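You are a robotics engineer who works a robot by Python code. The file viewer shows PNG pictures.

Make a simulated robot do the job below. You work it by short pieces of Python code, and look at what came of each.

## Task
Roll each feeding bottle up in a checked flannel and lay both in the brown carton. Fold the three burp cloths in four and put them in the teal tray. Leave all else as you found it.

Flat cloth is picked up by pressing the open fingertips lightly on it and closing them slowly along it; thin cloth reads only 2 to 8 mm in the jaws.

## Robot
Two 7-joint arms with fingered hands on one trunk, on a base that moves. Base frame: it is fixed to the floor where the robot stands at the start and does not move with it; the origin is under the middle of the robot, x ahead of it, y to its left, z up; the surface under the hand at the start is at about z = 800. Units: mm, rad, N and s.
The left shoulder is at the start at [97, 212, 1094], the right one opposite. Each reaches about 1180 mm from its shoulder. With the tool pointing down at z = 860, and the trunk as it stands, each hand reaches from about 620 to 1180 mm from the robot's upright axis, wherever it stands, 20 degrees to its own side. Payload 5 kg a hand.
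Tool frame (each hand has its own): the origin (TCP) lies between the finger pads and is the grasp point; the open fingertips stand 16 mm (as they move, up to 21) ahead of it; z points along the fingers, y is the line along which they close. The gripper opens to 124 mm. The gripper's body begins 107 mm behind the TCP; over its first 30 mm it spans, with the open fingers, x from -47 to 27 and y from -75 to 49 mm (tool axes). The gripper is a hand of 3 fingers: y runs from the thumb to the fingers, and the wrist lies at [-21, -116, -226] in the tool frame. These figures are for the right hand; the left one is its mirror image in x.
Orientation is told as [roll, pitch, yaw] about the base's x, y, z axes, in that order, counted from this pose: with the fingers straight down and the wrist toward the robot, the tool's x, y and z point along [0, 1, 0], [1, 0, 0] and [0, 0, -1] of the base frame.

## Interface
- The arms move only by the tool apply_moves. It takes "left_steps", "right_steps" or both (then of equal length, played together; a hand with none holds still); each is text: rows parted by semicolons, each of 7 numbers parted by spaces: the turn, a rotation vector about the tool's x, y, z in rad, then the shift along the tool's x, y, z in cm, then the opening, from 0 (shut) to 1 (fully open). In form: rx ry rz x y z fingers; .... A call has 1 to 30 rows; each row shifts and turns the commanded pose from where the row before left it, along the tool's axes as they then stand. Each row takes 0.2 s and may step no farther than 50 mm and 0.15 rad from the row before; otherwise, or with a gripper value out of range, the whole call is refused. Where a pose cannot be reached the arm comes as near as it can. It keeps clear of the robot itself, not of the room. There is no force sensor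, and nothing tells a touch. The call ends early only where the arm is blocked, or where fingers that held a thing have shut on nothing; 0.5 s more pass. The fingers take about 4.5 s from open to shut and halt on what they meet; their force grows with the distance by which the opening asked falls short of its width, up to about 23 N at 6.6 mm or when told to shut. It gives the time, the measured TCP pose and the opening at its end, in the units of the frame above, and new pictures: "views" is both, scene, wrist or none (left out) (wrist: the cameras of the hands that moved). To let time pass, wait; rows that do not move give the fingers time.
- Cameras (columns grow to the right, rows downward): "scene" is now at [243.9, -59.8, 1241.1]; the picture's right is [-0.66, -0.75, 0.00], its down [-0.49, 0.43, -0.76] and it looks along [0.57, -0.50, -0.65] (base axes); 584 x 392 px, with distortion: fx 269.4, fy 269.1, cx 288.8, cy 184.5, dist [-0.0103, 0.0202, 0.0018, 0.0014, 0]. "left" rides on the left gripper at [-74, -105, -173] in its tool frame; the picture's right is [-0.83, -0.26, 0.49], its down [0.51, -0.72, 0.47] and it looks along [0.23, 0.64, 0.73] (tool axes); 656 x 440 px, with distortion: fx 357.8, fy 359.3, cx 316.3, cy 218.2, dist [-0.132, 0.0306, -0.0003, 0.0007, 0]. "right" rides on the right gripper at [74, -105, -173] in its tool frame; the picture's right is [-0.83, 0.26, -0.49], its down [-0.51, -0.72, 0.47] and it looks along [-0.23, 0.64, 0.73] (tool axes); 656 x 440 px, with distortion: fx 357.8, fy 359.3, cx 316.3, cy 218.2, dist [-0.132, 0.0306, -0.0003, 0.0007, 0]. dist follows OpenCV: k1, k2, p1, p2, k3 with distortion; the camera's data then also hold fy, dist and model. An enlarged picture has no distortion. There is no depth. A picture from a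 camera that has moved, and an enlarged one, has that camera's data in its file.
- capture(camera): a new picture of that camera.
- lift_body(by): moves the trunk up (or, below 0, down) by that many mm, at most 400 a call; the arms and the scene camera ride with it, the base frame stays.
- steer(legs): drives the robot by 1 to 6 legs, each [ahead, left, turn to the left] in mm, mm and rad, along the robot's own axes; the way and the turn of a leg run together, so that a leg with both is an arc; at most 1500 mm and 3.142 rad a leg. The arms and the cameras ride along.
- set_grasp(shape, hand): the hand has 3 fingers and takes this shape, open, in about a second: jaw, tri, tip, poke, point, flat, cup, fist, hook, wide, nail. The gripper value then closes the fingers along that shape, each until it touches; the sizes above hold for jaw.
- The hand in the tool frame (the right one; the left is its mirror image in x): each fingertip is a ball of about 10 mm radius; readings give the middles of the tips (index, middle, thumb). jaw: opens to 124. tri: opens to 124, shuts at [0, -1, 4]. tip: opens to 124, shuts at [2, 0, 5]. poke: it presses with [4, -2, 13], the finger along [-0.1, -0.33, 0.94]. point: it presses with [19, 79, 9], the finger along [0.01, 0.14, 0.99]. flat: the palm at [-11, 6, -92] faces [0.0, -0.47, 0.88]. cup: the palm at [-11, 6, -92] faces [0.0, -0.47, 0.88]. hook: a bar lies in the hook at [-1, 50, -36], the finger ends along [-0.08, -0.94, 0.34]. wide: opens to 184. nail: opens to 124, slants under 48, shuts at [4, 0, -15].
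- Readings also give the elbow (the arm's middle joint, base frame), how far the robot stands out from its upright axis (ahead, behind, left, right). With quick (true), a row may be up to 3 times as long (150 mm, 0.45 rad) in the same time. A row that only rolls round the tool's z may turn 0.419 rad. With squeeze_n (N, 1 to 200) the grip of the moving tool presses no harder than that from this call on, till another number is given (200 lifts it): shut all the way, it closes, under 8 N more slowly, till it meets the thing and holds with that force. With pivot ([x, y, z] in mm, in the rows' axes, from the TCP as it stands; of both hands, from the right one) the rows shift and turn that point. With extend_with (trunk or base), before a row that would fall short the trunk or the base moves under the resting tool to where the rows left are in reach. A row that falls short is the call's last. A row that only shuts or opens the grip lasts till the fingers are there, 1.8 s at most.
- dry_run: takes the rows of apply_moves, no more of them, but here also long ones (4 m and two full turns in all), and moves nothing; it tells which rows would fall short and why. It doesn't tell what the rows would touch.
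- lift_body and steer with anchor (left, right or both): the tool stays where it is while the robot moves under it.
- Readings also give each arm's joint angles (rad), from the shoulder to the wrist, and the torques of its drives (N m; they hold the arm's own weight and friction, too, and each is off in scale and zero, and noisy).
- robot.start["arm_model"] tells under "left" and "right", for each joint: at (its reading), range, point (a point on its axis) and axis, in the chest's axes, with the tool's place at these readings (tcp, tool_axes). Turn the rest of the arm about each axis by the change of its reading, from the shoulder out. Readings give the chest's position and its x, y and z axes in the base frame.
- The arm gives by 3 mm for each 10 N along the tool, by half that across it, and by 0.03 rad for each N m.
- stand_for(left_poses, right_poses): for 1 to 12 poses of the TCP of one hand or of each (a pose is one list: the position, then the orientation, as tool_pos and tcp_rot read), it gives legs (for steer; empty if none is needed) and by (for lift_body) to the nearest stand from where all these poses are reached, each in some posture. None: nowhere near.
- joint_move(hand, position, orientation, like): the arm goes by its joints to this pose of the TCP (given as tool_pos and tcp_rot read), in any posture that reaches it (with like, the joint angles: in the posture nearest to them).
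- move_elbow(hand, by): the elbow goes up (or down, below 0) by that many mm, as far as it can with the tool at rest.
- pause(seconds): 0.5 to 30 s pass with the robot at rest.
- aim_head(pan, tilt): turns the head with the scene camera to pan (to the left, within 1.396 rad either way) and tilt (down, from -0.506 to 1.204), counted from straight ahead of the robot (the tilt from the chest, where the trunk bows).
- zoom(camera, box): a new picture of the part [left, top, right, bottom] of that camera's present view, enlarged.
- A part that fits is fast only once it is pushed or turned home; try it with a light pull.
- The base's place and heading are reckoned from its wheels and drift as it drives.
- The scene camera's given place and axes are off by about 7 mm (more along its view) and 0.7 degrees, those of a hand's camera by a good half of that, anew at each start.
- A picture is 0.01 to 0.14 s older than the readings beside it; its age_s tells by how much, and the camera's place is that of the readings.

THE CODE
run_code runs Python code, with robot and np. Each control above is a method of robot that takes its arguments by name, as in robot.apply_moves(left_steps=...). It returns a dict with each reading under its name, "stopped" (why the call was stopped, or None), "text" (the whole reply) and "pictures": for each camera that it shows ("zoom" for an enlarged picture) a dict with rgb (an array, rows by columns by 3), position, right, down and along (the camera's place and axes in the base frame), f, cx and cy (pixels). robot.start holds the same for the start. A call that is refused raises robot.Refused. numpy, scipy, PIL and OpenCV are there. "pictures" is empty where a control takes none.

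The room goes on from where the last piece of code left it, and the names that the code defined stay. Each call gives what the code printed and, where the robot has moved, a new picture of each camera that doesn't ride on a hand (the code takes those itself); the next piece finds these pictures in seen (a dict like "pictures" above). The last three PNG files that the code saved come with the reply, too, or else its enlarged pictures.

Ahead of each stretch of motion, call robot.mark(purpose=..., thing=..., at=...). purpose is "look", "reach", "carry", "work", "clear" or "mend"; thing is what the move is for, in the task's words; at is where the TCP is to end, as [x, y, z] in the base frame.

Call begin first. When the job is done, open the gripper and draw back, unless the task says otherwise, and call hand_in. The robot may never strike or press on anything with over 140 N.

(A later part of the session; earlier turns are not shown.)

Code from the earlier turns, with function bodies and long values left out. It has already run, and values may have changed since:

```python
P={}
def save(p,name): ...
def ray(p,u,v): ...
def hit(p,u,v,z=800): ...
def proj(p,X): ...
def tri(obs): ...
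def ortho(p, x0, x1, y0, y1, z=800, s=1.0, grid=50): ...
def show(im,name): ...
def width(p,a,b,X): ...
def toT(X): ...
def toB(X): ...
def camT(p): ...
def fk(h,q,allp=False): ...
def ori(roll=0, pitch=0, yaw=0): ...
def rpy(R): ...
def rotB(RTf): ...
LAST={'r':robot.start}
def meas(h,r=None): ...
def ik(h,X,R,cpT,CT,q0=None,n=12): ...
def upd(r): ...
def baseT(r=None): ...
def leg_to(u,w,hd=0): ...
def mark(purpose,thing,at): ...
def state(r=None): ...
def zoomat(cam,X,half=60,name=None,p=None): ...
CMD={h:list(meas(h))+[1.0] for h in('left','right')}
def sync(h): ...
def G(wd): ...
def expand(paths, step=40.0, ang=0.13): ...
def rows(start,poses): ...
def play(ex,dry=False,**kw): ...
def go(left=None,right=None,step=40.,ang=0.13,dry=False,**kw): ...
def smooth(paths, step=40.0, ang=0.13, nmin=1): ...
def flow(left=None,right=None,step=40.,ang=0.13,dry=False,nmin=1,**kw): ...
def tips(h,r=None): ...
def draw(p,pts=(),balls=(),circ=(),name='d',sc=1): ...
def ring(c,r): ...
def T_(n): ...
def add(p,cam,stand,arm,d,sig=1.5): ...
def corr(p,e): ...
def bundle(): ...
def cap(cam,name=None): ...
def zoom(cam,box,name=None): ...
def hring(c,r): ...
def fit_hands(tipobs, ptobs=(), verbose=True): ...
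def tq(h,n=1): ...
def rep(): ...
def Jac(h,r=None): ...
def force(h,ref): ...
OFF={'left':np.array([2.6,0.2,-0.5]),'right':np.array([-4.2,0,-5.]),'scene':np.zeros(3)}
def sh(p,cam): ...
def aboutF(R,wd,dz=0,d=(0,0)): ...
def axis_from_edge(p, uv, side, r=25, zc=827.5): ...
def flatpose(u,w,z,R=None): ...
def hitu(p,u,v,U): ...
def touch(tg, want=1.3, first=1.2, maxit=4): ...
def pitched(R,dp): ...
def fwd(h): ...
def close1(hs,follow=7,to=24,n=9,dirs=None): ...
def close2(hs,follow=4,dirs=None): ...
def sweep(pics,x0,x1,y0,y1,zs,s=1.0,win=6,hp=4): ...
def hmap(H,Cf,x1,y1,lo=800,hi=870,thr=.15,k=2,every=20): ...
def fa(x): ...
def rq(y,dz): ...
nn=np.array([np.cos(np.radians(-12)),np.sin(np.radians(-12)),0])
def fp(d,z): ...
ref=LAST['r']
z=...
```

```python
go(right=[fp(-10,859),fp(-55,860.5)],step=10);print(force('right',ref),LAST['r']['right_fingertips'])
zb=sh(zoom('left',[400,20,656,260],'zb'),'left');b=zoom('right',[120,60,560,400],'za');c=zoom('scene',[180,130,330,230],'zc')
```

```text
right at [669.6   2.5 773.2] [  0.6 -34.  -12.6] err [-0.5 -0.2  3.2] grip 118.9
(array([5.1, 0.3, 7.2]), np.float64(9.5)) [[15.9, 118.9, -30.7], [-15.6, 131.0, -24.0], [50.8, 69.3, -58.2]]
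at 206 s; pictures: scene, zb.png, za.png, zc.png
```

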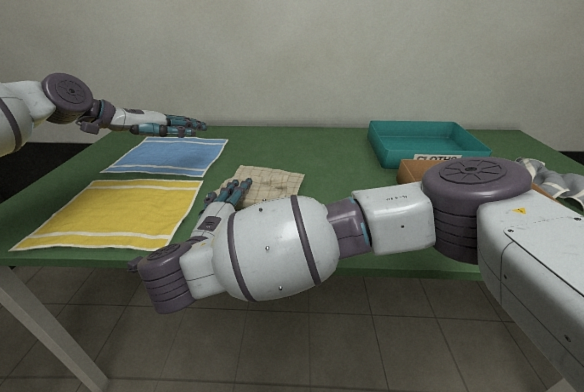

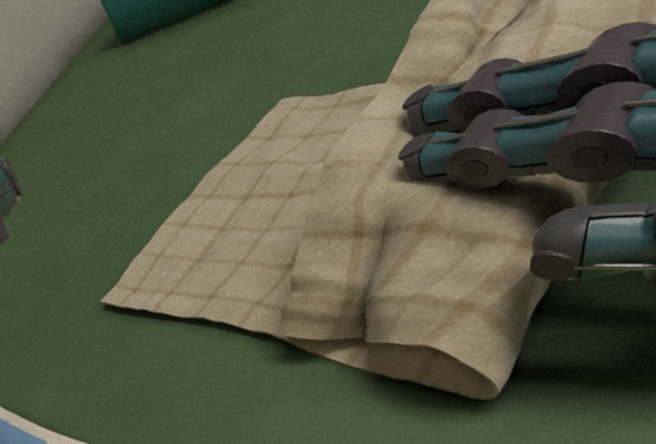

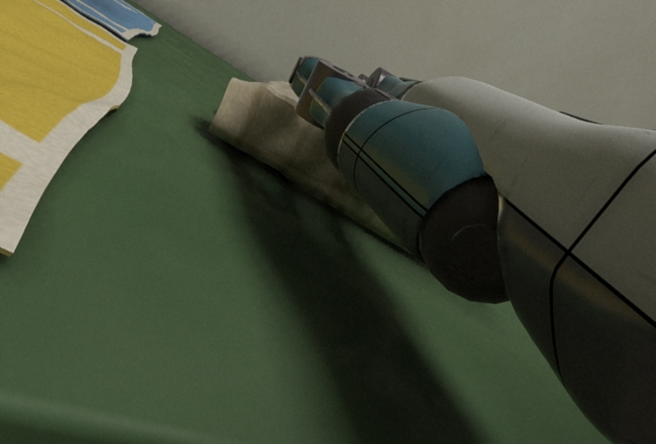

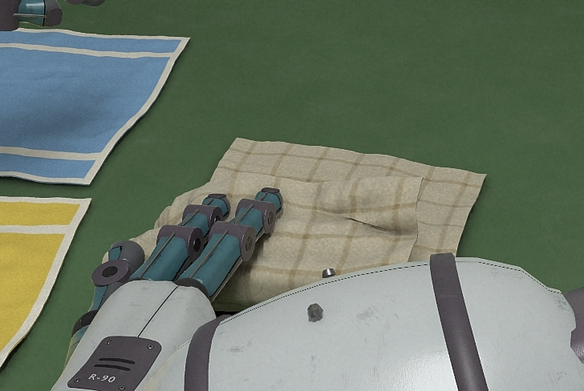

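```python
zb=sh(P['zb'],'left');zc=P['zc'];za=sh(P['za'],'right')
l1=sh(cap('left','l1'),'left')
for z in(806,815,825): print(z,'flapL',hit(zb,281,335,z),hit(zc,168,213,z),'flapR',hit(zc,421,180,z),'mid',hit(zb,350,125,z),hit(zc,320,184,z))
print('tail',hit(zb,101,301,804),hit(zc,236,138,804),hit(zc,488,174,804),'back L',hit(zb,497,398,810),tri([(zb,497,398),(za,212,135)]))
print(tips('right')+OFF['right'])
zoom('left',[480,20,656,200],'zd');zoom('scene',[225,160,310,215],'ze');
```

```text
806 flapL [805.45  50.91 806.  ] [823.92  57.77 806.  ] flapR [ 878.56 -128.53  806.  ] mid [ 824.93 -123.29  806.  ] [869.09 -50.35 806.  ]
815 flapL [800.17  58.53 815.  ] [810.91  53.25 815.  ] flapR [ 864.43 -129.23  815.  ] mid [ 818.85 -108.5   815.  ] [855.15 -52.65 815.  ]
825 flapL [794.3  67.  825. ] [796.45  48.23 825.  ] flapR [ 848.73 -130.01  825.  ] mid [812.09 -92.07 825.  ] [839.67 -55.21 825.  ]
tail [935.52  27.84 804.  ] [939.85  29.6  804.  ] [ 893.04 -181.01  804.  ] back L [717.71  78.17 810.  ] (array([719.56,  69.38, 800.97]), [1.7, 1.7])
[[748.24   0.03 860.24]
 [755.02 -33.69 861.18]
 [700.44  46.16 855.61]]
at 206 s; pictures: l1.png, zd.png, ze.png
```

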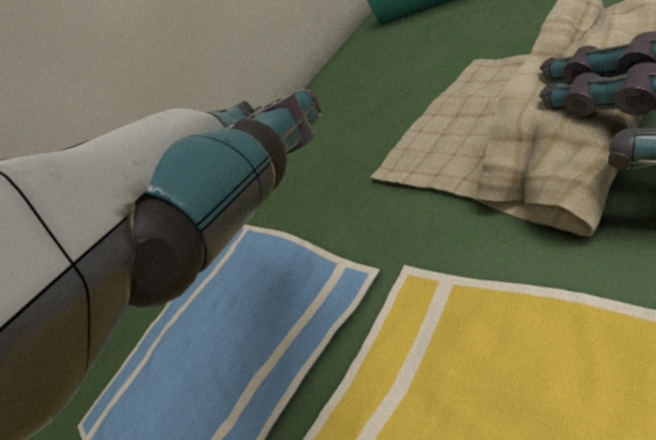

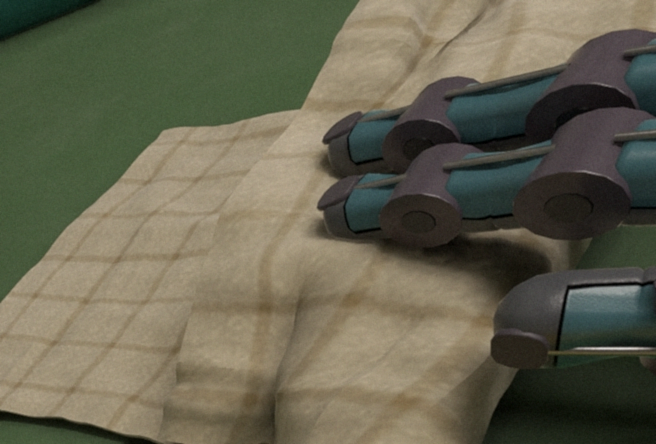

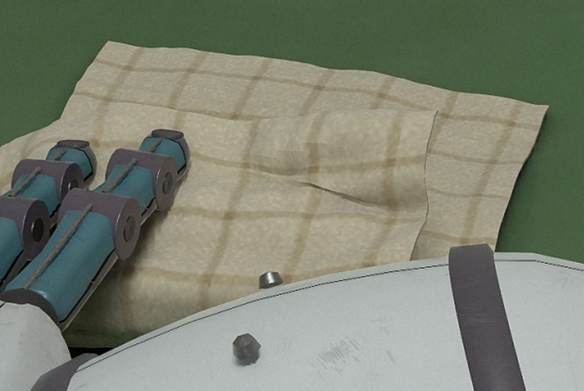

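```python
flow(right=[fp(-55,885),([728,-22,915],ori(0,-22,-12),1)],step=28)
r=upd(robot.set_grasp(shape='jaw',hand='right'));CMD['right'][2]=1.0
zb=sh(zoom('left',[420,0,656,260],'zb'),'left');b=cap('right','r1');c=zoom('scene',[190,140,330,235],'zc')
```

```text
right at [727.3 -22.7 915.1] [  0.2 -21.9 -12.2] err [-0.7 -0.7  0.1] grip 0.0
at 209 s; pictures: scene, zb.png, r1.png, zc.png
```

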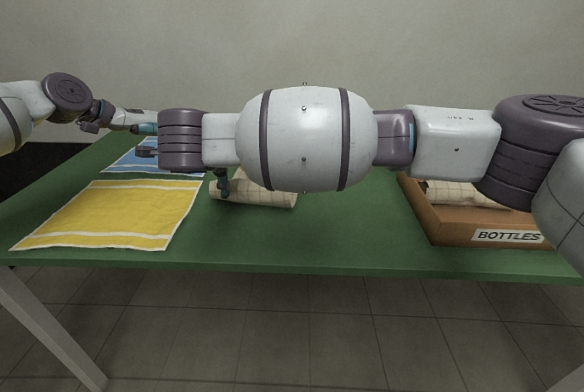

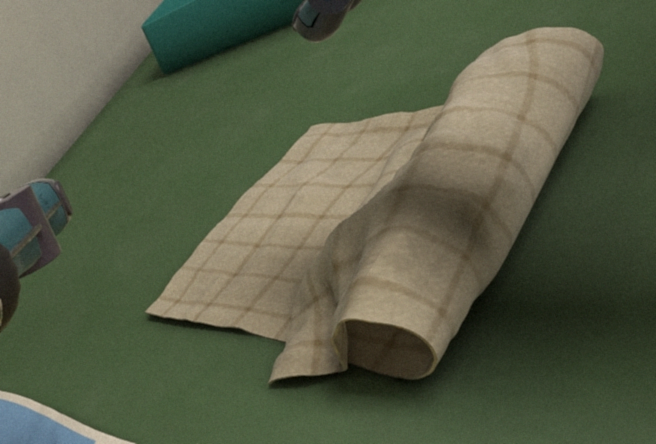

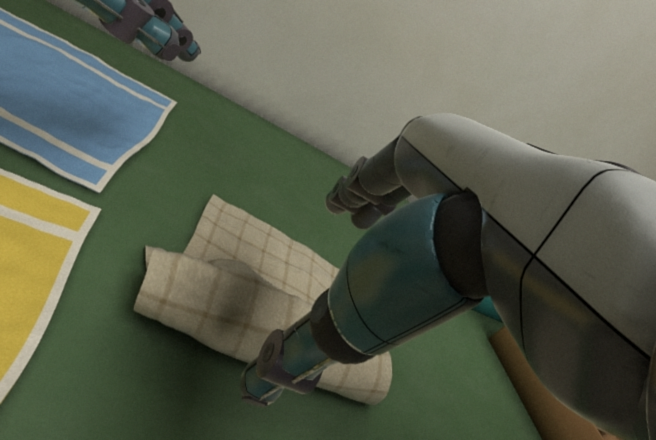

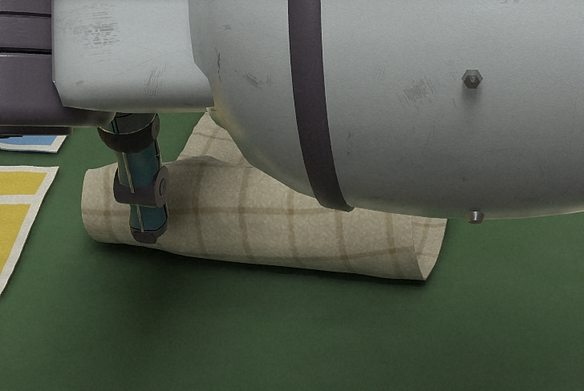

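```python
zb=sh(P['zb'],'left');zc=P['zc'];r1=sh(P['r1'],'right')
print('flapL',tri([(zb,268,386),(r1,145,246)]),'tailL',tri([(zb,146,313),(r1,214,193)]),'tailR',hit(zb,311,125,804))
print([axis_from_edge(zc,uv,-1,r=24) for uv in[(100,243),(170,254),(240,263),(300,269),(360,275),(410,280)]])
print([axis_from_edge(zb,uv,-1,r=24) for uv in[(470,305),(505,245),(545,170),(590,90)]],[axis_from_edge(zb,uv,1,r=24) for uv in[(350,260),(385,195),(425,130),(460,75)]])
print('flap edge',hit(zb,295,310,806),hit(zb,322,240,806),hit(zb,375,178,806))
show(np.hstack([ortho(r1,660,960,-200,110,z=840,s=1.7,grid=20),ortho(zb,660,960,-200,110,z=806,s=1.7,grid=20)]),'o0')
```

```text
flapL (array([823.98,  74.94, 796.11]), [0.5, 0.5]) tailL (array([938.04,  26.32, 802.55]), [1.5, 1.5]) tailR [ 889.61 -181.15  804.  ]
[(np.float64(764.574542466119), np.float64(54.95352268982185)), (np.float64(755.252379063854), np.float64(9.115930695261)), (np.float64(748.1867772164169), np.float64(-35.18396570725109)), (np.float64(743.9536194408761), np.float64(-72.19372869851868)), (np.float64(739.7806949312964), np.float64(-108.6816933597922)), (np.float64(736.3483528996195), np.float64(-138.69764948869317))]
[(np.float64(761.080249930284), np.float64(44.05627292247553)), (np.float64(755.9177736512233), np.float64(7.861615682013678)), (np.float64(750.2332783611893), np.float64(-42.32977810493898)), (np.float64(742.4749248717073), np.float64(-102.5946093036761))] [(np.float64(765.766332044645), np.float64(11.624421186119491)), (np.float64(763.9269347901266), np.float64(-40.23008095574775)), (np.float64(759.1944851108714), np.float64(-97.8628558129171)), (np.float64(754.0989359584163), np.float64(-151.7606408885948))]
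flap edge [823.53  27.06 806.  ] [829.1  -33.05 806.  ] [815.38 -90.04 806.  ]
at 209 s; pictures: o0.png
```

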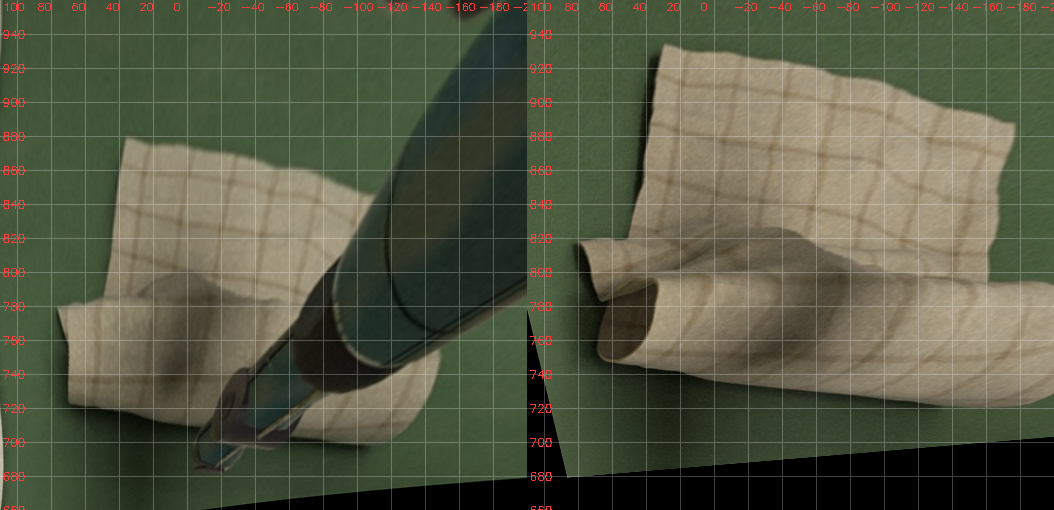

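```python
cb=np.array([758.,-38,831.5])
def jp(c,pitch,yaw,g): R=ori(0,pitch,yaw);return (np.array(c)-R[:,2]*4.5,R,g)
flow(right=[jp(cb+[6,0,50],-12,-9,G(84)),jp(cb+[4,0,0],-10,-9,G(74))],step=9,nmin=10)
go(right=[jp(cb,-12,-9,G(48))+(6,),(None,None,0)],squeeze_n=8);rep()
za=sh(zoom('left',[420,0,656,260],'za'),'left')
path=[jp(cb+nn*7+[0,0,1],5,-11,0),jp(cb+nn*15+[0,0,1.5],24,-13,0)]
go(right=path,ang=.08,dry=True)
go(right=path,ang=.08);rep()
zb=sh(zoom('left',[420,0,656,260],'zb'),'left');c=zoom('scene',[190,140,330,235],'zc')
```

```text
right at [760.6 -38.2 835.5] [ -0.2 -10.   -9.2] err [-0.7 -0.3 -0.4] grip 76.0
right at [756.7 -38.  835.4] [  0.2 -11.7  -9.2] err [-0.4 -0.1 -0.5] grip 45.2
left [39.8  -0.98 19.78  0.2   0.82  1.17 -0.04] [[-16.6, 118.8, -30.2], [15.7, 131.3, -23.9], [-50.7, 68.3, -57.6]]
right [50.71 -2.35 13.7   0.13 -2.32  0.21  0.31] [[7.7, 28.8, 4.7], [-16.2, 30.2, 5.3], [0.2, -39.6, 4.1]]
9 rows: every row is in reach
right fingertips at the last pose, as now bent (base frame): [[754.0, -268.0, 820.0], [743.0, -289.0, 820.0], [696.0, -243.0, 849.0]]
right at [774.3 -41.2 835.9] [  0.1  24.4 -13.2] err [-0.1  0.3 -1.2] grip 44.1
left [38.83 -1.9  20.16 -0.17  0.98  1.18 -0.08] [[-16.6, 118.8, -30.2], [15.7, 131.3, -23.9], [-50.7, 68.3, -57.6]]
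right [56.89 -1.64 10.88  3.8  -0.64  0.42  0.29] [[7.7, 28.8, 4.7], [-16.2, 30.2, 5.3], [0.2, -39.6, 4.1]]
at 217 s; pictures: scene, za.png, zb.png, zc.png
```

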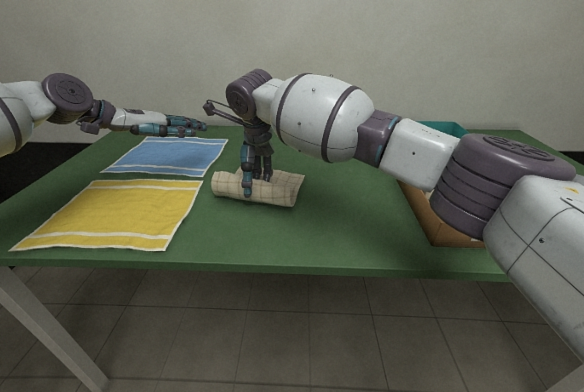

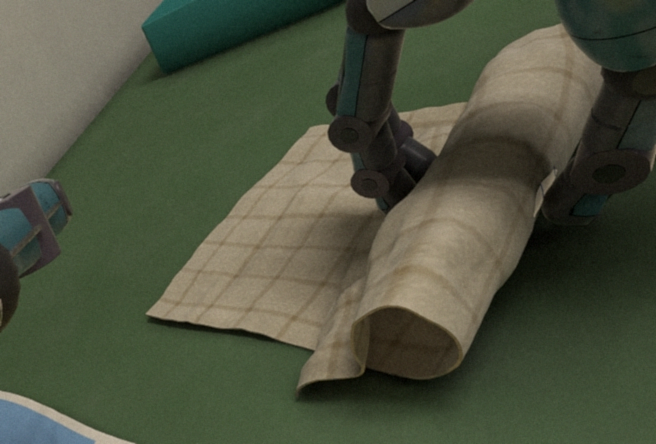

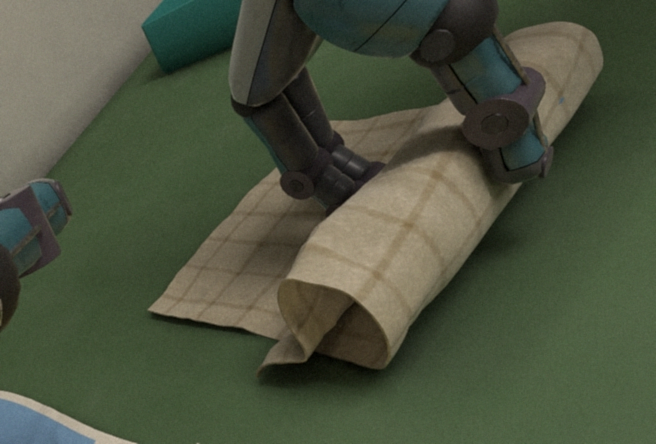

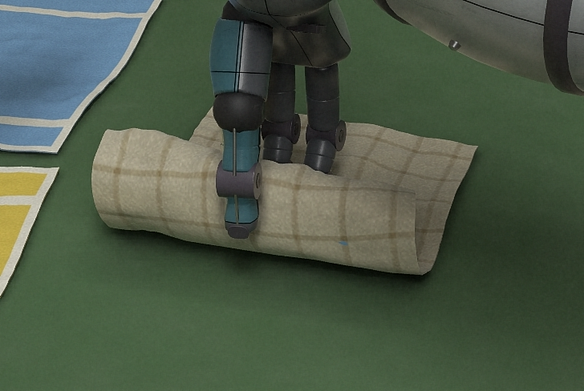

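```python
cb2=np.array([770.,-40,832.])
go(right=[jp(cb2+[0,0,1],24,-13,G(60))+(4,),(None,None,G(60))],squeeze_n=8)
go(right=[jp(cb2,-14,-13,G(60)),(None,None,0)],ang=.13);rep()
X,R=meas('right');t=np.array(LAST['r']['right_fingertips']);yc=(t[:2,1].mean()+t[2,1])/2;cb3=CMD['right'][0]+CMD['right'][1]@[0,yc,4.5]
def jp2(c,pitch,yaw): R=ori(0,pitch,yaw);return (np.array(c)-R@[0,yc,4.5],R,0)
go(right=[jp2(cb3+nn*8+[0,0,1],5,-13),jp2(cb3+nn*17+[0,0,2],26,-13)],ang=.1);print(cb3+nn*17)
zb=sh(zoom('left',[420,0,656,260],'zb'),'left');c=zoom('scene',[190,140,330,235],'zc')
```

```text
right at [771.1 -40.  838.1] [  0.2  24.  -13.2] err [-0.7  0.4  1. ] grip 60.0
right at [767.6 -39.3 836.4] [  0.1 -13.8 -12.9] err [-1.3  0.5  0. ] grip 45.2
left [39.64 -1.08 18.89 -0.48  0.88  1.18 -0.04] [[-16.6, 118.8, -30.2], [15.7, 131.3, -23.9], [-50.7, 68.3, -57.6]]
right [51.38 -1.87 13.15 -0.55 -2.13 -0.1   0.32] [[8.6, 31.7, 4.9], [-16.3, 31.3, 5.2], [0.3, -37.9, 4.4]]
right at [787.1 -44.2 836. ] [  0.2  26.2 -12.9] err [-1.2 -0.3  0.1] grip 44.4
[783.6  -42.84 831.23]
at 224 s; pictures: scene, zb.png, zc.png
```

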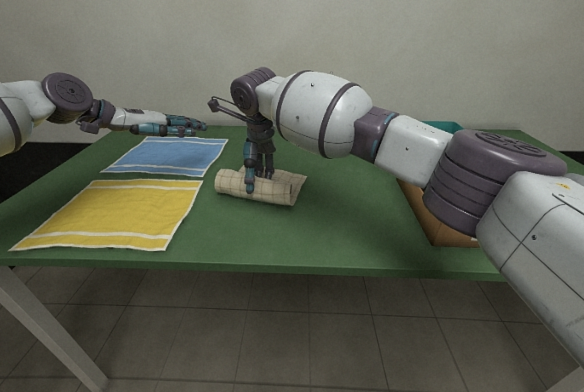

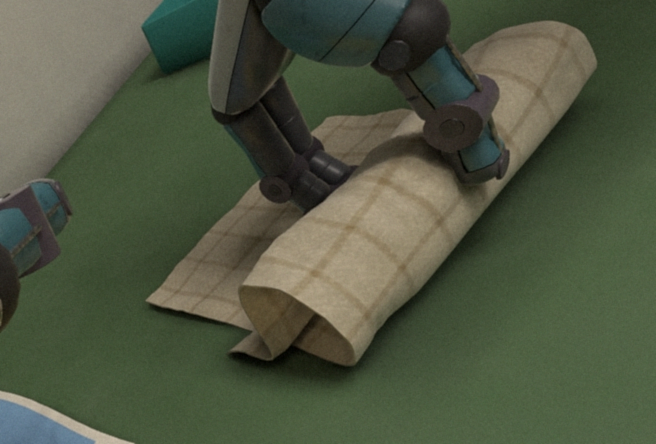

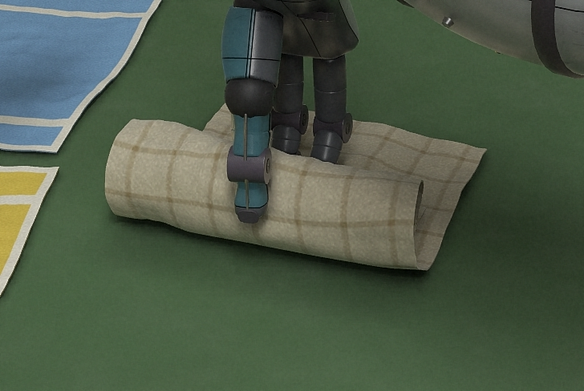

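```python
go(right=[(None,None,G(62),4),(None,None,G(62))],squeeze_n=8)
X0=CMD['right'][0].copy()
flow(right=[(X0+[8,-2,40],ori(0,14,-13),None),([745,-15,918],ori(0,-22,-13),None)],step=28)
r=upd(robot.set_grasp(shape='flat',hand='right'));CMD['right'][2]=1.0
zb=sh(zoom('left',[420,0,656,260],'zb'),'left');zc=zoom('scene',[190,140,330,235],'zc')
```

```text
right at [786.5 -43.8 838.6] [  0.3  25.9 -12.8] err [-1.8  0.1  2.7] grip 62.6
right at [744.1 -15.4 917.4] [  0.1 -21.9 -13.1] err [-0.9 -0.4 -0.6] grip 61.8
at 229 s; pictures: scene, zb.png, zc.png
```

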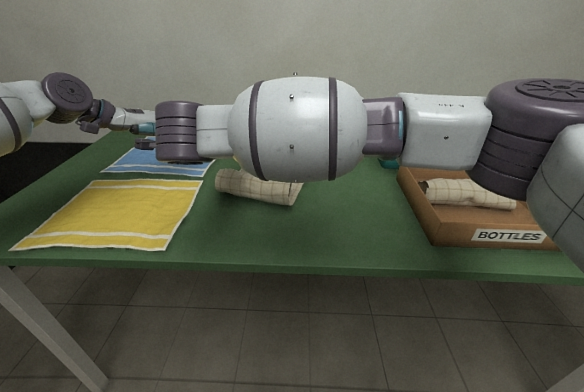

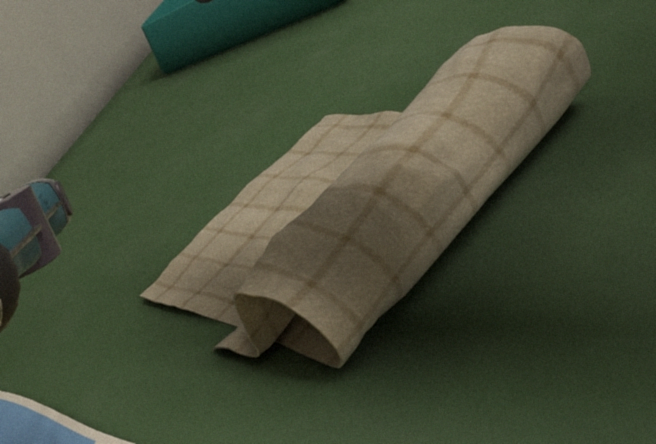

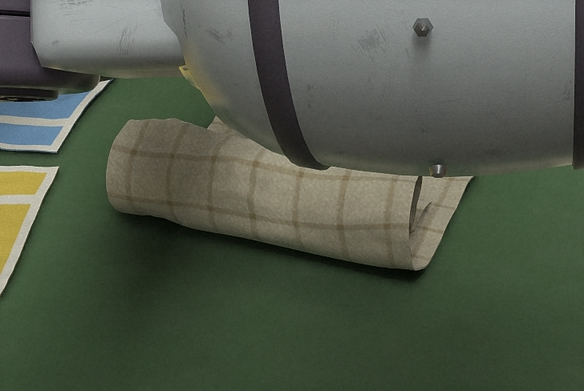

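```python
zb=sh(P['zb'],'left');zc=P['zc']
print([axis_from_edge(zc,uv,-1,r=24) for uv in[(140,215),(190,227),(250,240),(320,257),(400,269)]],hit(zb,139,295,804),hit(zb,326,115,804))
Rf=ori(0,-33,-14);nn=np.array([np.cos(np.radians(-14)),np.sin(np.radians(-14)),0]);Cc=np.array([791,-22,0.])
flow(right=[fp(24,925),fp(20,880)],step=25);ref=LAST['r']
z=864
go(right=[fp(20,z+3),fp(20,z)])
for i in range(3):
    f=force('right',ref)[1];e=meas('right')[0][2]-CMD['right'][0][2];print(z,f,e)
    if f>2.5: break
    z-=2;go(right=[fp(20,z)])
mark('work','second feeding bottle in flannel',fp(160,z)[0])
go(right=[fp(90,z-1.5)],step=10);print(force('right',ref))
zb=sh(zoom('left',[420,0,656,260],'zb'),'left');zc=zoom('scene',[190,130,330,225],'zc');b=zoom('right',[120,60,560,400],'za')
```

```text
[(np.float64(796.3384522509182), np.float64(37.62173723235463)), (np.float64(784.519611631465), np.float64(2.837037908942591)), (np.float64(772.2916271130931), np.float64(-37.31372103023273)), (np.float64(756.631734837889), np.float64(-82.77111190817827)), (np.float64(746.8634650251423), np.float64(-132.1117818740941))] [952.55  10.51 804.  ] [ 880.97 -191.01  804.  ]
right at [721.3  -5.4 788.9] [  0.2 -32.7 -14.1] err [-1.5 -0.4 -0.6] grip 118.9
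right at [722.2  -5.7 774.1] [  0.2 -32.8 -14.1] err [-0.6 -0.7  0.6] grip 118.9
864 1.6 0.572383541021054
right at [722.   -5.5 771.9] [  0.3 -33.  -14.1] err [-0.7 -0.5  0.4] grip 0.0
862 3.6 0.37238354102100857
right at [788.7 -22.1 771.3] [  0.3 -32.8 -14.1] err [-2.  -0.2  1.3] grip 118.9
(array([-2.2, -0.4,  3.7]), np.float64(2.7))
at 234 s; pictures: scene, zb.png, zc.png, za.png
```

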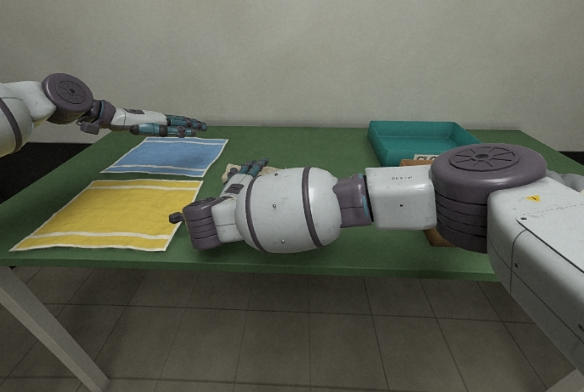

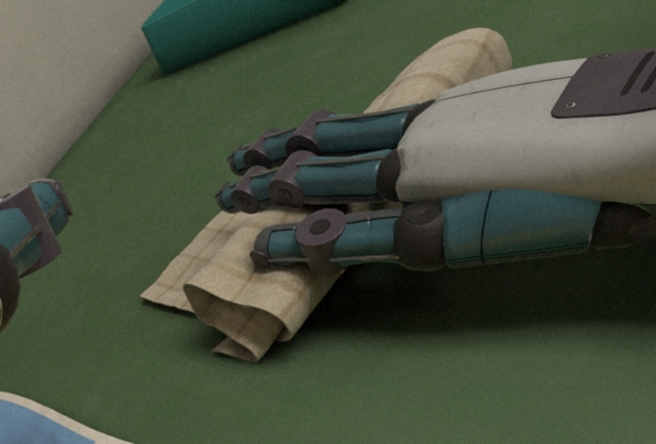

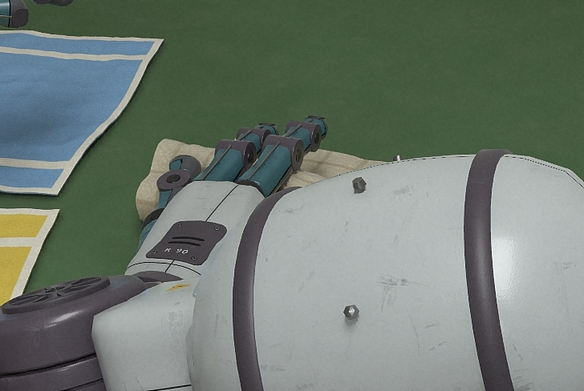

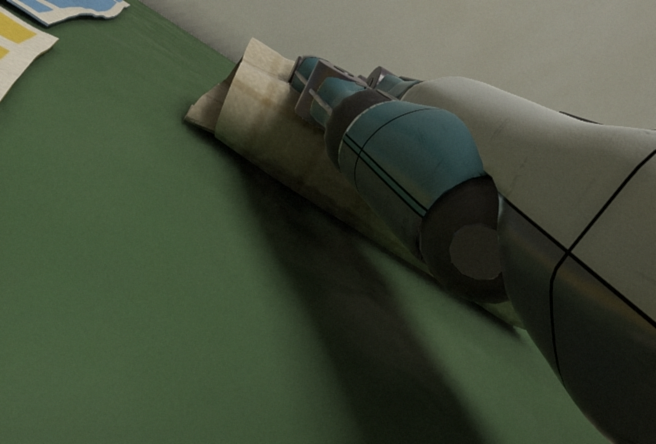

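```python
Cc=Cc+nn*90;Rf=ori(0,-33,-17);nn=np.array([np.cos(np.radians(-18)),np.sin(np.radians(-18)),0])
go(right=[fp(10,859.5),fp(70,858.5)],step=10);print(force('right',ref))
za=sh(zoom('left',[420,0,656,260],'za'),'left')
flow(right=[fp(68,882),fp(30,888),fp(0,880)],step=16);ref=LAST['r']
zb=sh(zoom('left',[420,0,656,260],'zb'),'left');b=zoom('right',[120,60,600,400],'zc')
```

```text
right at [856.7 -38.4 769.2] [  0.  -32.9 -16.8] err [-1.8  0.6  1.2] grip 118.9
(array([-2.2,  1.2,  2.6]), np.float64(1.5))
right at [790.1 -17.9 789.2] [ -0.  -33.  -16.8] err [-1.9 -0.5 -0.3] grip 118.9
at 238 s; pictures: scene, za.png, zb.png, zc.png
```

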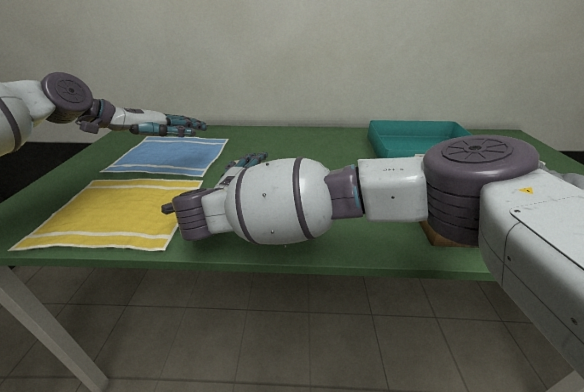

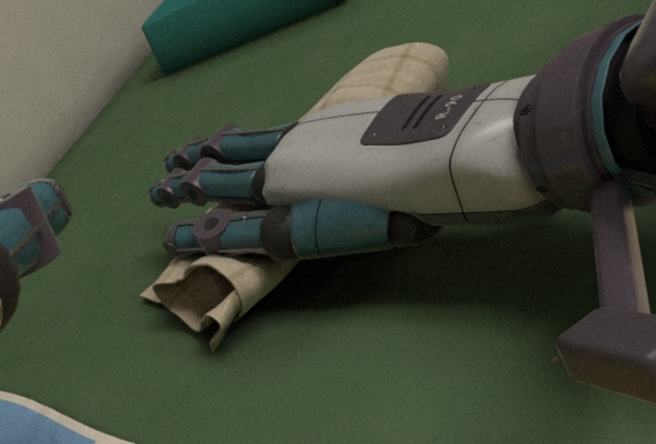

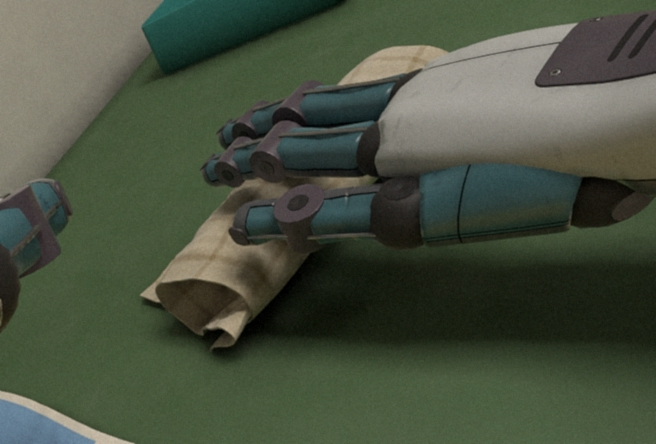

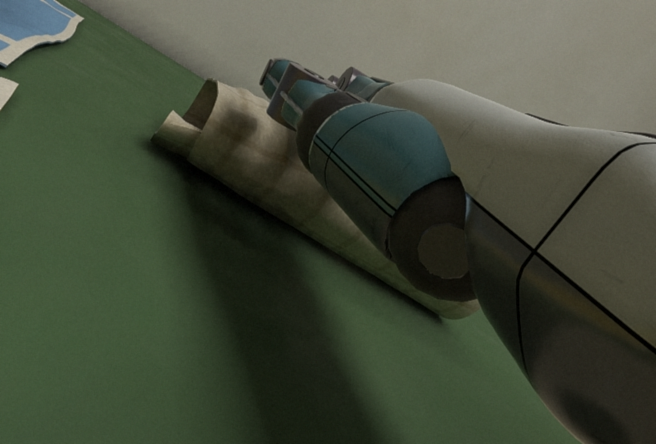

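```python
zb=sh(P['zb'],'left');zc=sh(P['zc'],'right')
def axis2(p,uv,side,n,r=26,zc=828):
    o,d=ray(p,*uv);d2=np.array([d@n,d[2]]);d2/=np.linalg.norm(d2);X=o+d*(zc-o[2])/d[2];X=X-side*n*r/abs(d2[1]);return round(X@n,1),round(X@np.array([-n[1],n[0],0]),1)
print([axis2(zb,uv,-1,nn) for uv in[(270,300),(305,258)]],[axis2(zb,uv,1,nn) for uv in[(190,243),(215,212),(350,75)]],[axis2(zc,uv,-1,nn) for uv in[(230,188),(330,252),(420,308)]])
print('tail',hit(zb,139,295,804)@nn,np.array([881,-191,0])@nn,'Cc',(Cc+OFF['right']*[1,1,0])@nn)
```

```text
[(np.float64(809.7), np.float64(293.8)), (np.float64(813.1), np.float64(260.6))] [(np.float64(820.9), np.float64(265.7)), (np.float64(826.0), np.float64(233.9)), (np.float64(828.9), np.float64(79.5))] [(np.float64(806.3), np.float64(277.0)), (np.float64(801.7), np.float64(231.7)), (np.float64(800.1), np.float64(186.5))]
tail 902.8748343477697 896.9030367816451 Cc 844.8704054206597
at 238 s; pictures: none, as the robot has not moved
```

```python
z=864
go(right=[fp(-6,z+4),fp(-6,z)])
for i in range(3):
    f=force('right',ref)[1];e=meas('right')[0][2]-CMD['right'][0][2];print(z,f,e)
    if f>2.5: break
    z-=2;go(right=[fp(-6,z)])
go(right=[fp(60,z-1.5)],step=11);f=force('right',ref)[1];print(f)
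z2=z-2.5+(2 if f>7 else 0)-(1.5 if f<2 else 0)
go(right=[fp(130,z2)],step=11);print(force('right',ref))
za=sh(zoom('left',[420,0,656,260],'za'),'left');b=zoom('right',[120,60,600,400],'zc')
```

```text
right at [784.9 -15.4 773.9] [  0.  -33.2 -16.8] err [-1.4  0.1  0.4] grip 0.0
864 3.5 0.37238354102100857
right at [847.5 -36.1 773.3] [  0.  -33.1 -16.8] err [-1.5 -0.2  1.3] grip 0.0
5.8
right at [913.6 -57.5 771.5] [ -0.1 -33.  -16.7] err [-2.   0.1  0.5] grip 118.9
(array([-0.8,  0.8,  2.6]), np.float64(2.2))
at 243 s; pictures: scene, za.png, zc.png
```

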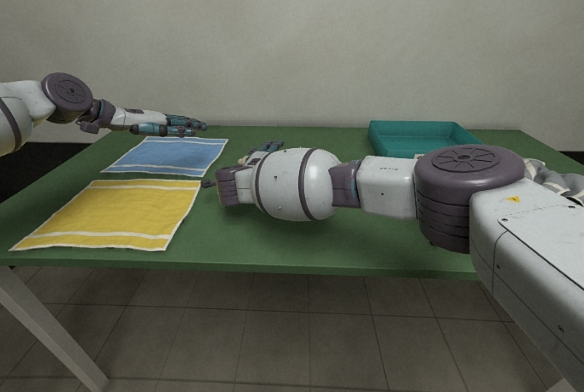

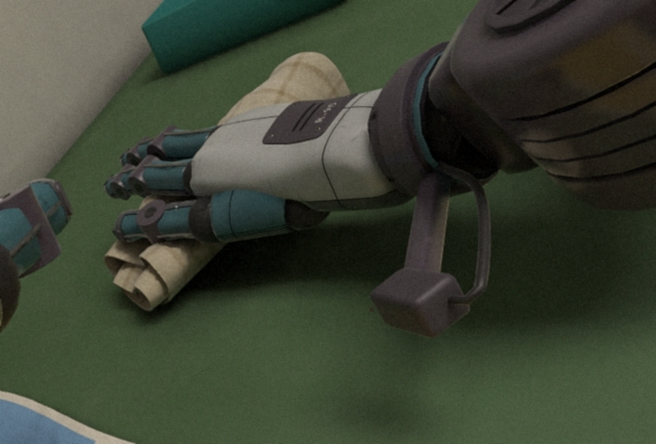

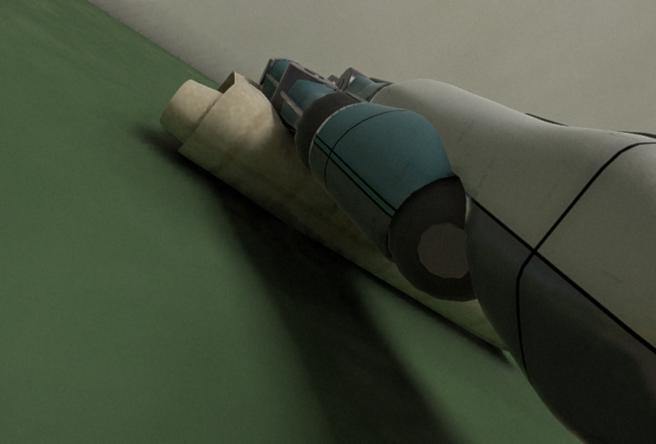

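```python
mark('reach','second rolled feeding bottle',[905,-80,905])
flow(right=[fp(130,890),([905,-80,908],ori(0,-16,-17),1)],step=28)
r=upd(robot.set_grasp(shape='jaw',hand='right'));CMD['right'][2]=1.0
za=sh(zoom('left',[420,0,656,260],'za'),'left');b=cap('right','r1');c=zoom('scene',[190,120,330,215],'zc')
```

```text
right at [903.9 -80.8 907.1] [ -0.  -15.8 -16.9] err [-1.1 -0.8 -0.9] grip 0.0
at 245 s; pictures: scene, za.png, r1.png, zc.png
```

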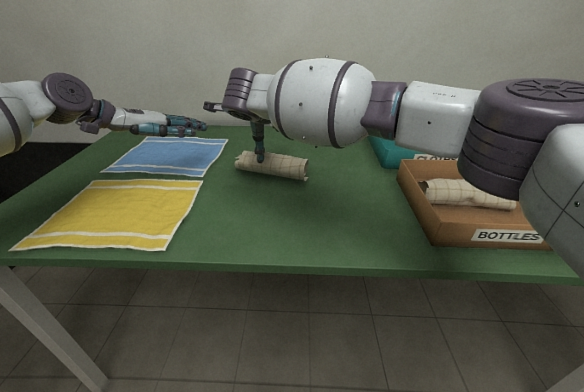

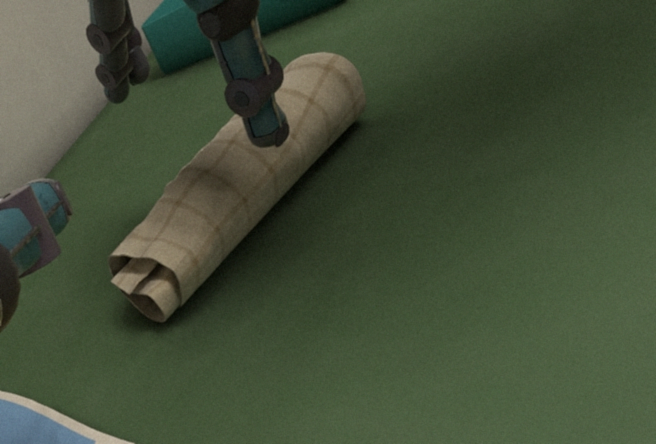

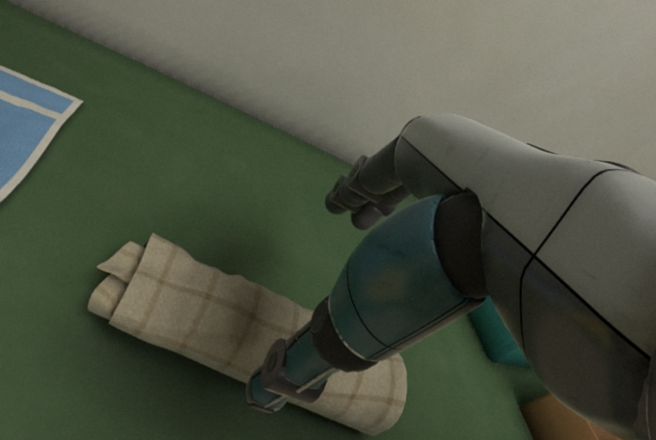

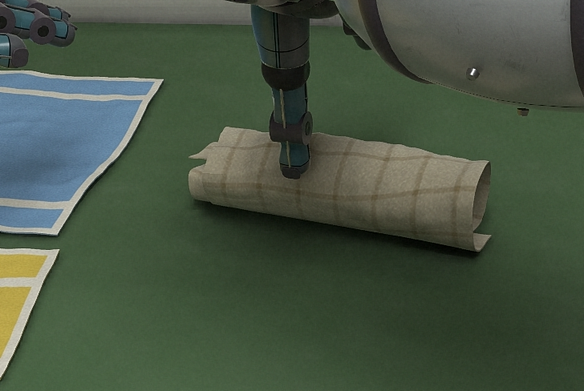

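```python
za=sh(P['za'],'left');zc=P['zc'];r1=sh(P['r1'],'right')
near=[axis2(zc,uv,-1,nn) for uv in[(230,207),(330,224),(440,243)]];far=[axis2(zc,uv,1,nn) for uv in[(245,130),(350,139),(440,155)]];print(near,far)
print([axis2(za,uv,-1,nn) for uv in[(200,285),(280,200),(350,128)]],[axis2(za,uv,1,nn) for uv in[(150,212),(195,153),(280,72)]])
aa=np.array([-nn[1],nn[0],0]);eL=tri([(zc,188,157),(r1,96,267)])[0];eR=hit(zc,490,236,806);print(eL@nn,eL@aa,eR@nn,eR@aa,hit(zc,490,163,845)@aa)
cn=(np.mean([x[0] for x in near])+np.mean([x[0] for x in far]))/2
cg=nn*cn+aa*189+[5,0,831.5];print(cg)
```

```text
[(np.float64(872.0), np.float64(268.9)), (np.float64(876.7), np.float64(191.5)), (np.float64(881.2), np.float64(110.4))] [(np.float64(887.1), np.float64(315.4)), (np.float64(902.1), np.float64(229.0)), (np.float64(902.5), np.float64(152.4))]
[(np.float64(868.6), np.float64(297.0)), (np.float64(872.1), np.float64(217.0)), (np.float64(873.4), np.float64(144.8))] [(np.float64(886.6), np.float64(242.2)), (np.float64(904.4), np.float64(168.0)), (np.float64(903.1), np.float64(58.1))]
859.8722251320885 321.553890756419 889.155162446389 90.0642707461662 103.35320207088239
[906.93 -94.33 831.5 ]
at 245 s; pictures: none, as the robot has not moved
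```

```python
cg=nn*884+aa*189+[5,0,831.5]
flow(right=[jp(cg+[2,0,45],-12,-17,G(106)),jp(cg,-8,-17,G(92))],step=9,nmin=8)
go(right=[jp(cg-nn*4,-8,-17,G(52))+(9,),(None,None,0)],squeeze_n=10);rep()
gp=CMD['right'][0].copy()
mark('carry','second rolled feeding bottle',[705,-612,843])
flow(right=[(gp+[0,0,30],None,0),(gp+[-15,-25,100],ori(0,-8,-12),0)],step=20);rep()
b=zoom('left',[400,0,656,260],'zb');c=zoom('scene',[190,70,370,190],'zc')
```

```text
right at [902.  -94.  835.5] [  0.1  -8.1 -16.9] err [-1.6 -0.7 -0.5] grip 91.3
right at [899.1 -93.1 835.2] [  0.1  -8.1 -16.9] err [-0.6 -1.  -0.8] grip 48.7
left [40.08 -1.53 19.34  0.08  0.89  1.22  0.02] [[-16.6, 118.8, -30.2], [15.7, 131.3, -23.9], [-50.7, 68.3, -57.6]]
right [57.42 -0.01 11.28 -0.07 -1.8   0.38  0.27] [[7.0, 34.0, 4.8], [-14.4, 37.1, 5.0], [-0.2, -33.9, 4.2]]
right at [ 883.5 -118.5  935.5] [  0.   -8.  -12.5] err [-1.3 -1.5 -0.5] grip 48.7
left [39.66 -2.42 19.76  0.17  0.78  1.28  0.04] [[-16.6, 118.8, -30.2], [15.7, 131.3, -23.9], [-50.7, 68.3, -57.6]]
right [56.8  -0.23 12.82 -2.37 -2.07  0.57  0.24] [[8.2, 33.8, 4.8], [-15.2, 35.3, 4.3], [-0.2, -34.4, 3.5]]
at 254 s; pictures: scene, zb.png, zc.png
```

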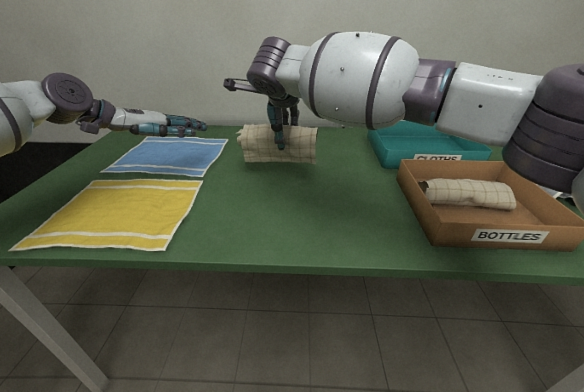

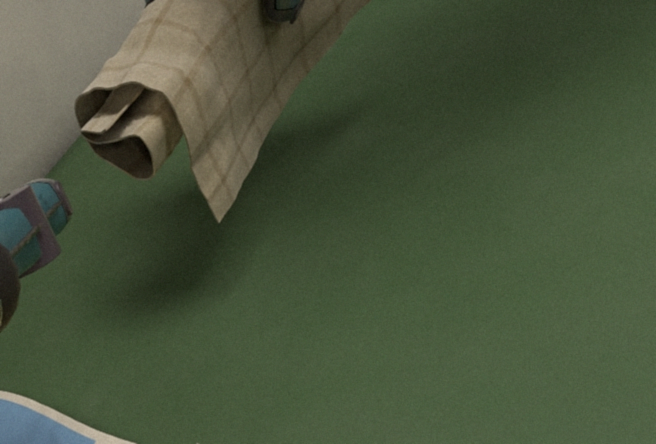

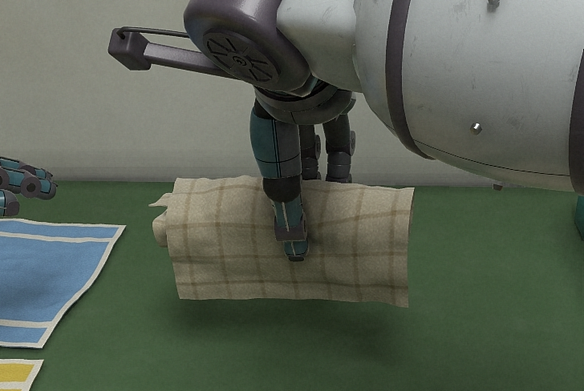

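```python
c=zoom('scene',[390,140,584,270],'za')
flow(right=[([850,-260,978],ori(0,-7,-7),0),([770,-500,980],ori(0,-5,-1),0),([742,-610,965],ori(0,-4,0),0),([740,-612,920],None,0)],step=40,squeeze_n=10);rep()
r=upd(robot.aim_head(pan=-0.45,tilt=0.6))
b=cap('right','r1');c=zoom('scene',[230,80,430,215],'zc')
```

```text
right at [ 737.4 -612.7  919.6] [ 0.2 -3.8 -0.4] err [-2.6 -0.7 -0.4] grip 48.7
left [38.72 -0.9  19.    0.04  0.84  1.25 -0.04] [[-16.6, 118.8, -30.2], [15.7, 131.3, -23.9], [-50.7, 68.3, -57.6]]
right [36.47 -1.42 14.52 -1.38 -1.    1.44  0.28] [[8.2, 33.8, 4.8], [-15.2, 35.3, 4.3], [-0.2, -34.4, 3.5]]
at 259 s; pictures: scene, za.png, r1.png, zc.png
```

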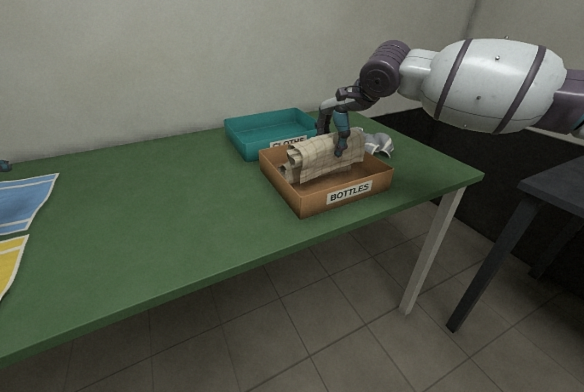

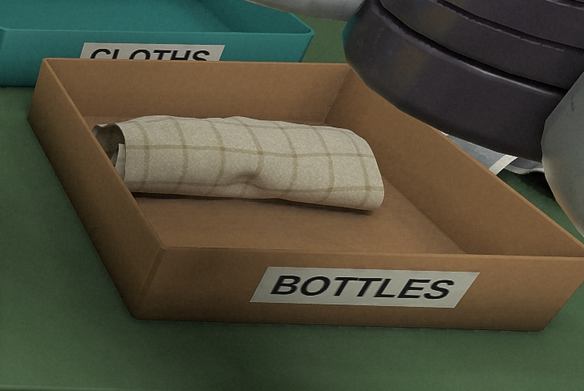

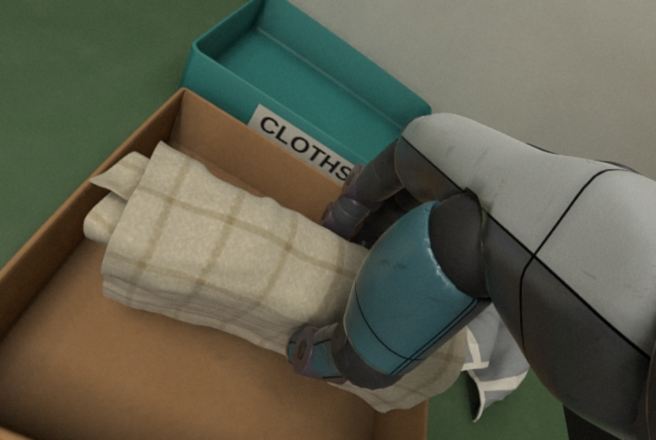

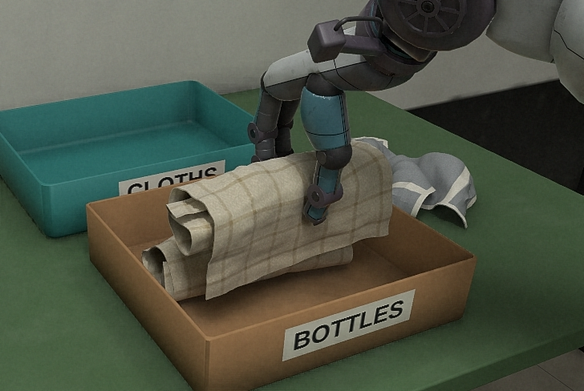

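```python
za=P['za'];zc=P['zc'];r1=sh(P['r1'],'right')
print([axis_from_edge(za,uv,-1,r=26,zc=832) for uv in[(150,193),(250,198),(350,208)]],[axis_from_edge(za,uv,1,r=26,zc=832) for uv in[(150,116),(240,116),(330,128)]])
print('left tip',tri([(zc,166,206),(r1,89,179)]),'tail L',tri([(zc,205,299),(r1,103,292)]),'tail R',tri([(zc,388,235),(r1,381,410)]))
print([hit(zc,*uv,871) for uv in[(207,340),(86,203),(476,255)]])
```

```text
[(np.float64(768.6244120776319), np.float64(-502.4081553064388)), (np.float64(765.6577968646045), np.float64(-580.794704624203)), (np.float64(755.9342416201173), np.float64(-654.08832716594))] [(np.float64(795.0977455486656), np.float64(-549.4059704199472)), (np.float64(798.8483533810966), np.float64(-633.5187929026786)), (np.float64(782.9836574720819), np.float64(-705.7578340024826))]
left tip (array([ 717.53, -473.83,  932.47]), [8.2, 8.2]) tail L (array([ 699.46, -499.22,  845.1 ]), [1.7, 1.7]) tail R (array([ 699.67, -704.67,  861.95]), [0.2, 0.2])
[array([ 615.44, -453.73,  871.  ]), array([ 881.9 , -452.57,  871.  ]), array([ 620.7 , -742.81,  871.  ])]
at 259 s; pictures: none, as the robot has not moved
```

```python
flow(right=[([734,-614,888],ori(0,-2,-1),0),([712,-614,866],ori(0,2,-2),0),([696,-614,850],ori(0,6,-2),0)],step=10);ref=LAST['r']
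go(right=[([695,-614,843],None,0,2)]);print(force('right',ref))
b=cap('right','r1');c=zoom('scene',[240,100,410,215],'zc')
```

```text
right at [ 693.8 -614.9  849.8] [ 0.2  6.  -2. ] err [-2.2 -0.9 -0.2] grip 48.7
right at [ 692.9 -614.1  841.9] [ 0.1  6.1 -2. ] err [-2.1 -0.1 -1.1] grip 48.7
(array([ 0.5,  0.6, -0.4]), np.float64(0.1))
at 262 s; pictures: scene, r1.png, zc.png
```

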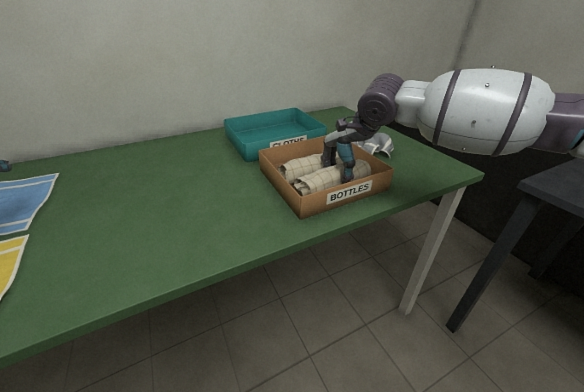

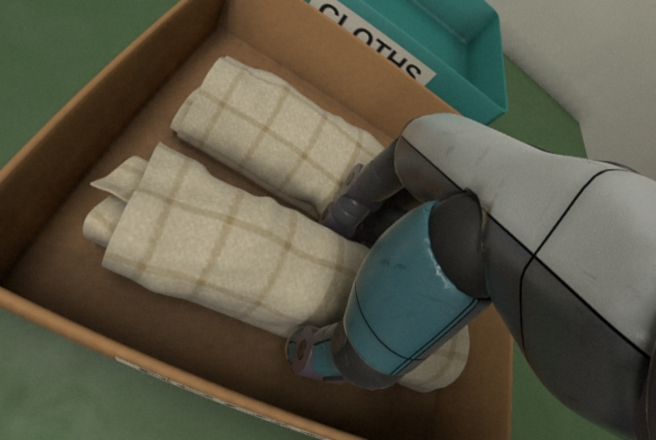

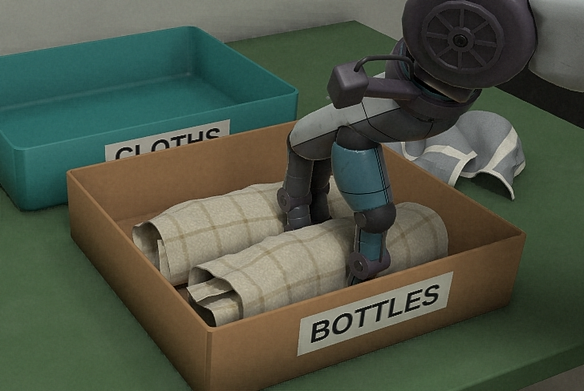

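```python
go(right=[([695,-614,839.5],None,0)]);print(force('right',ref))
mark('clear','second rolled feeding bottle',[700,-614,950])
go(right=[(None,None,G(64),4),(None,None,G(64))],squeeze_n=10)
flow(right=[([699,-614,890],None,None),([700,-640,965],ori(0,0,0),None)],step=22)
b=cap('right','r1');c=zoom('scene',[240,100,410,215],'zc');zoom('right',[0,20,420,420],'za');
```

```text
right at [ 692.9 -614.   839.7] [ 0.1  6.  -2. ] err [-2.1 -0.   0.2] grip 48.7
(array([-0.2,  0.9,  1.2]), np.float64(1.2))
right at [ 692.8 -614.1  839.4] [ 0.1  6.  -2. ] err [-2.2 -0.1 -0.1] grip 63.8
right at [ 697.8 -640.5  965.1] [ 0.  -0.1 -0.1] err [-2.2 -0.5  0.1] grip 64.1
at 266 s; pictures: scene, r1.png, zc.png, za.png
```

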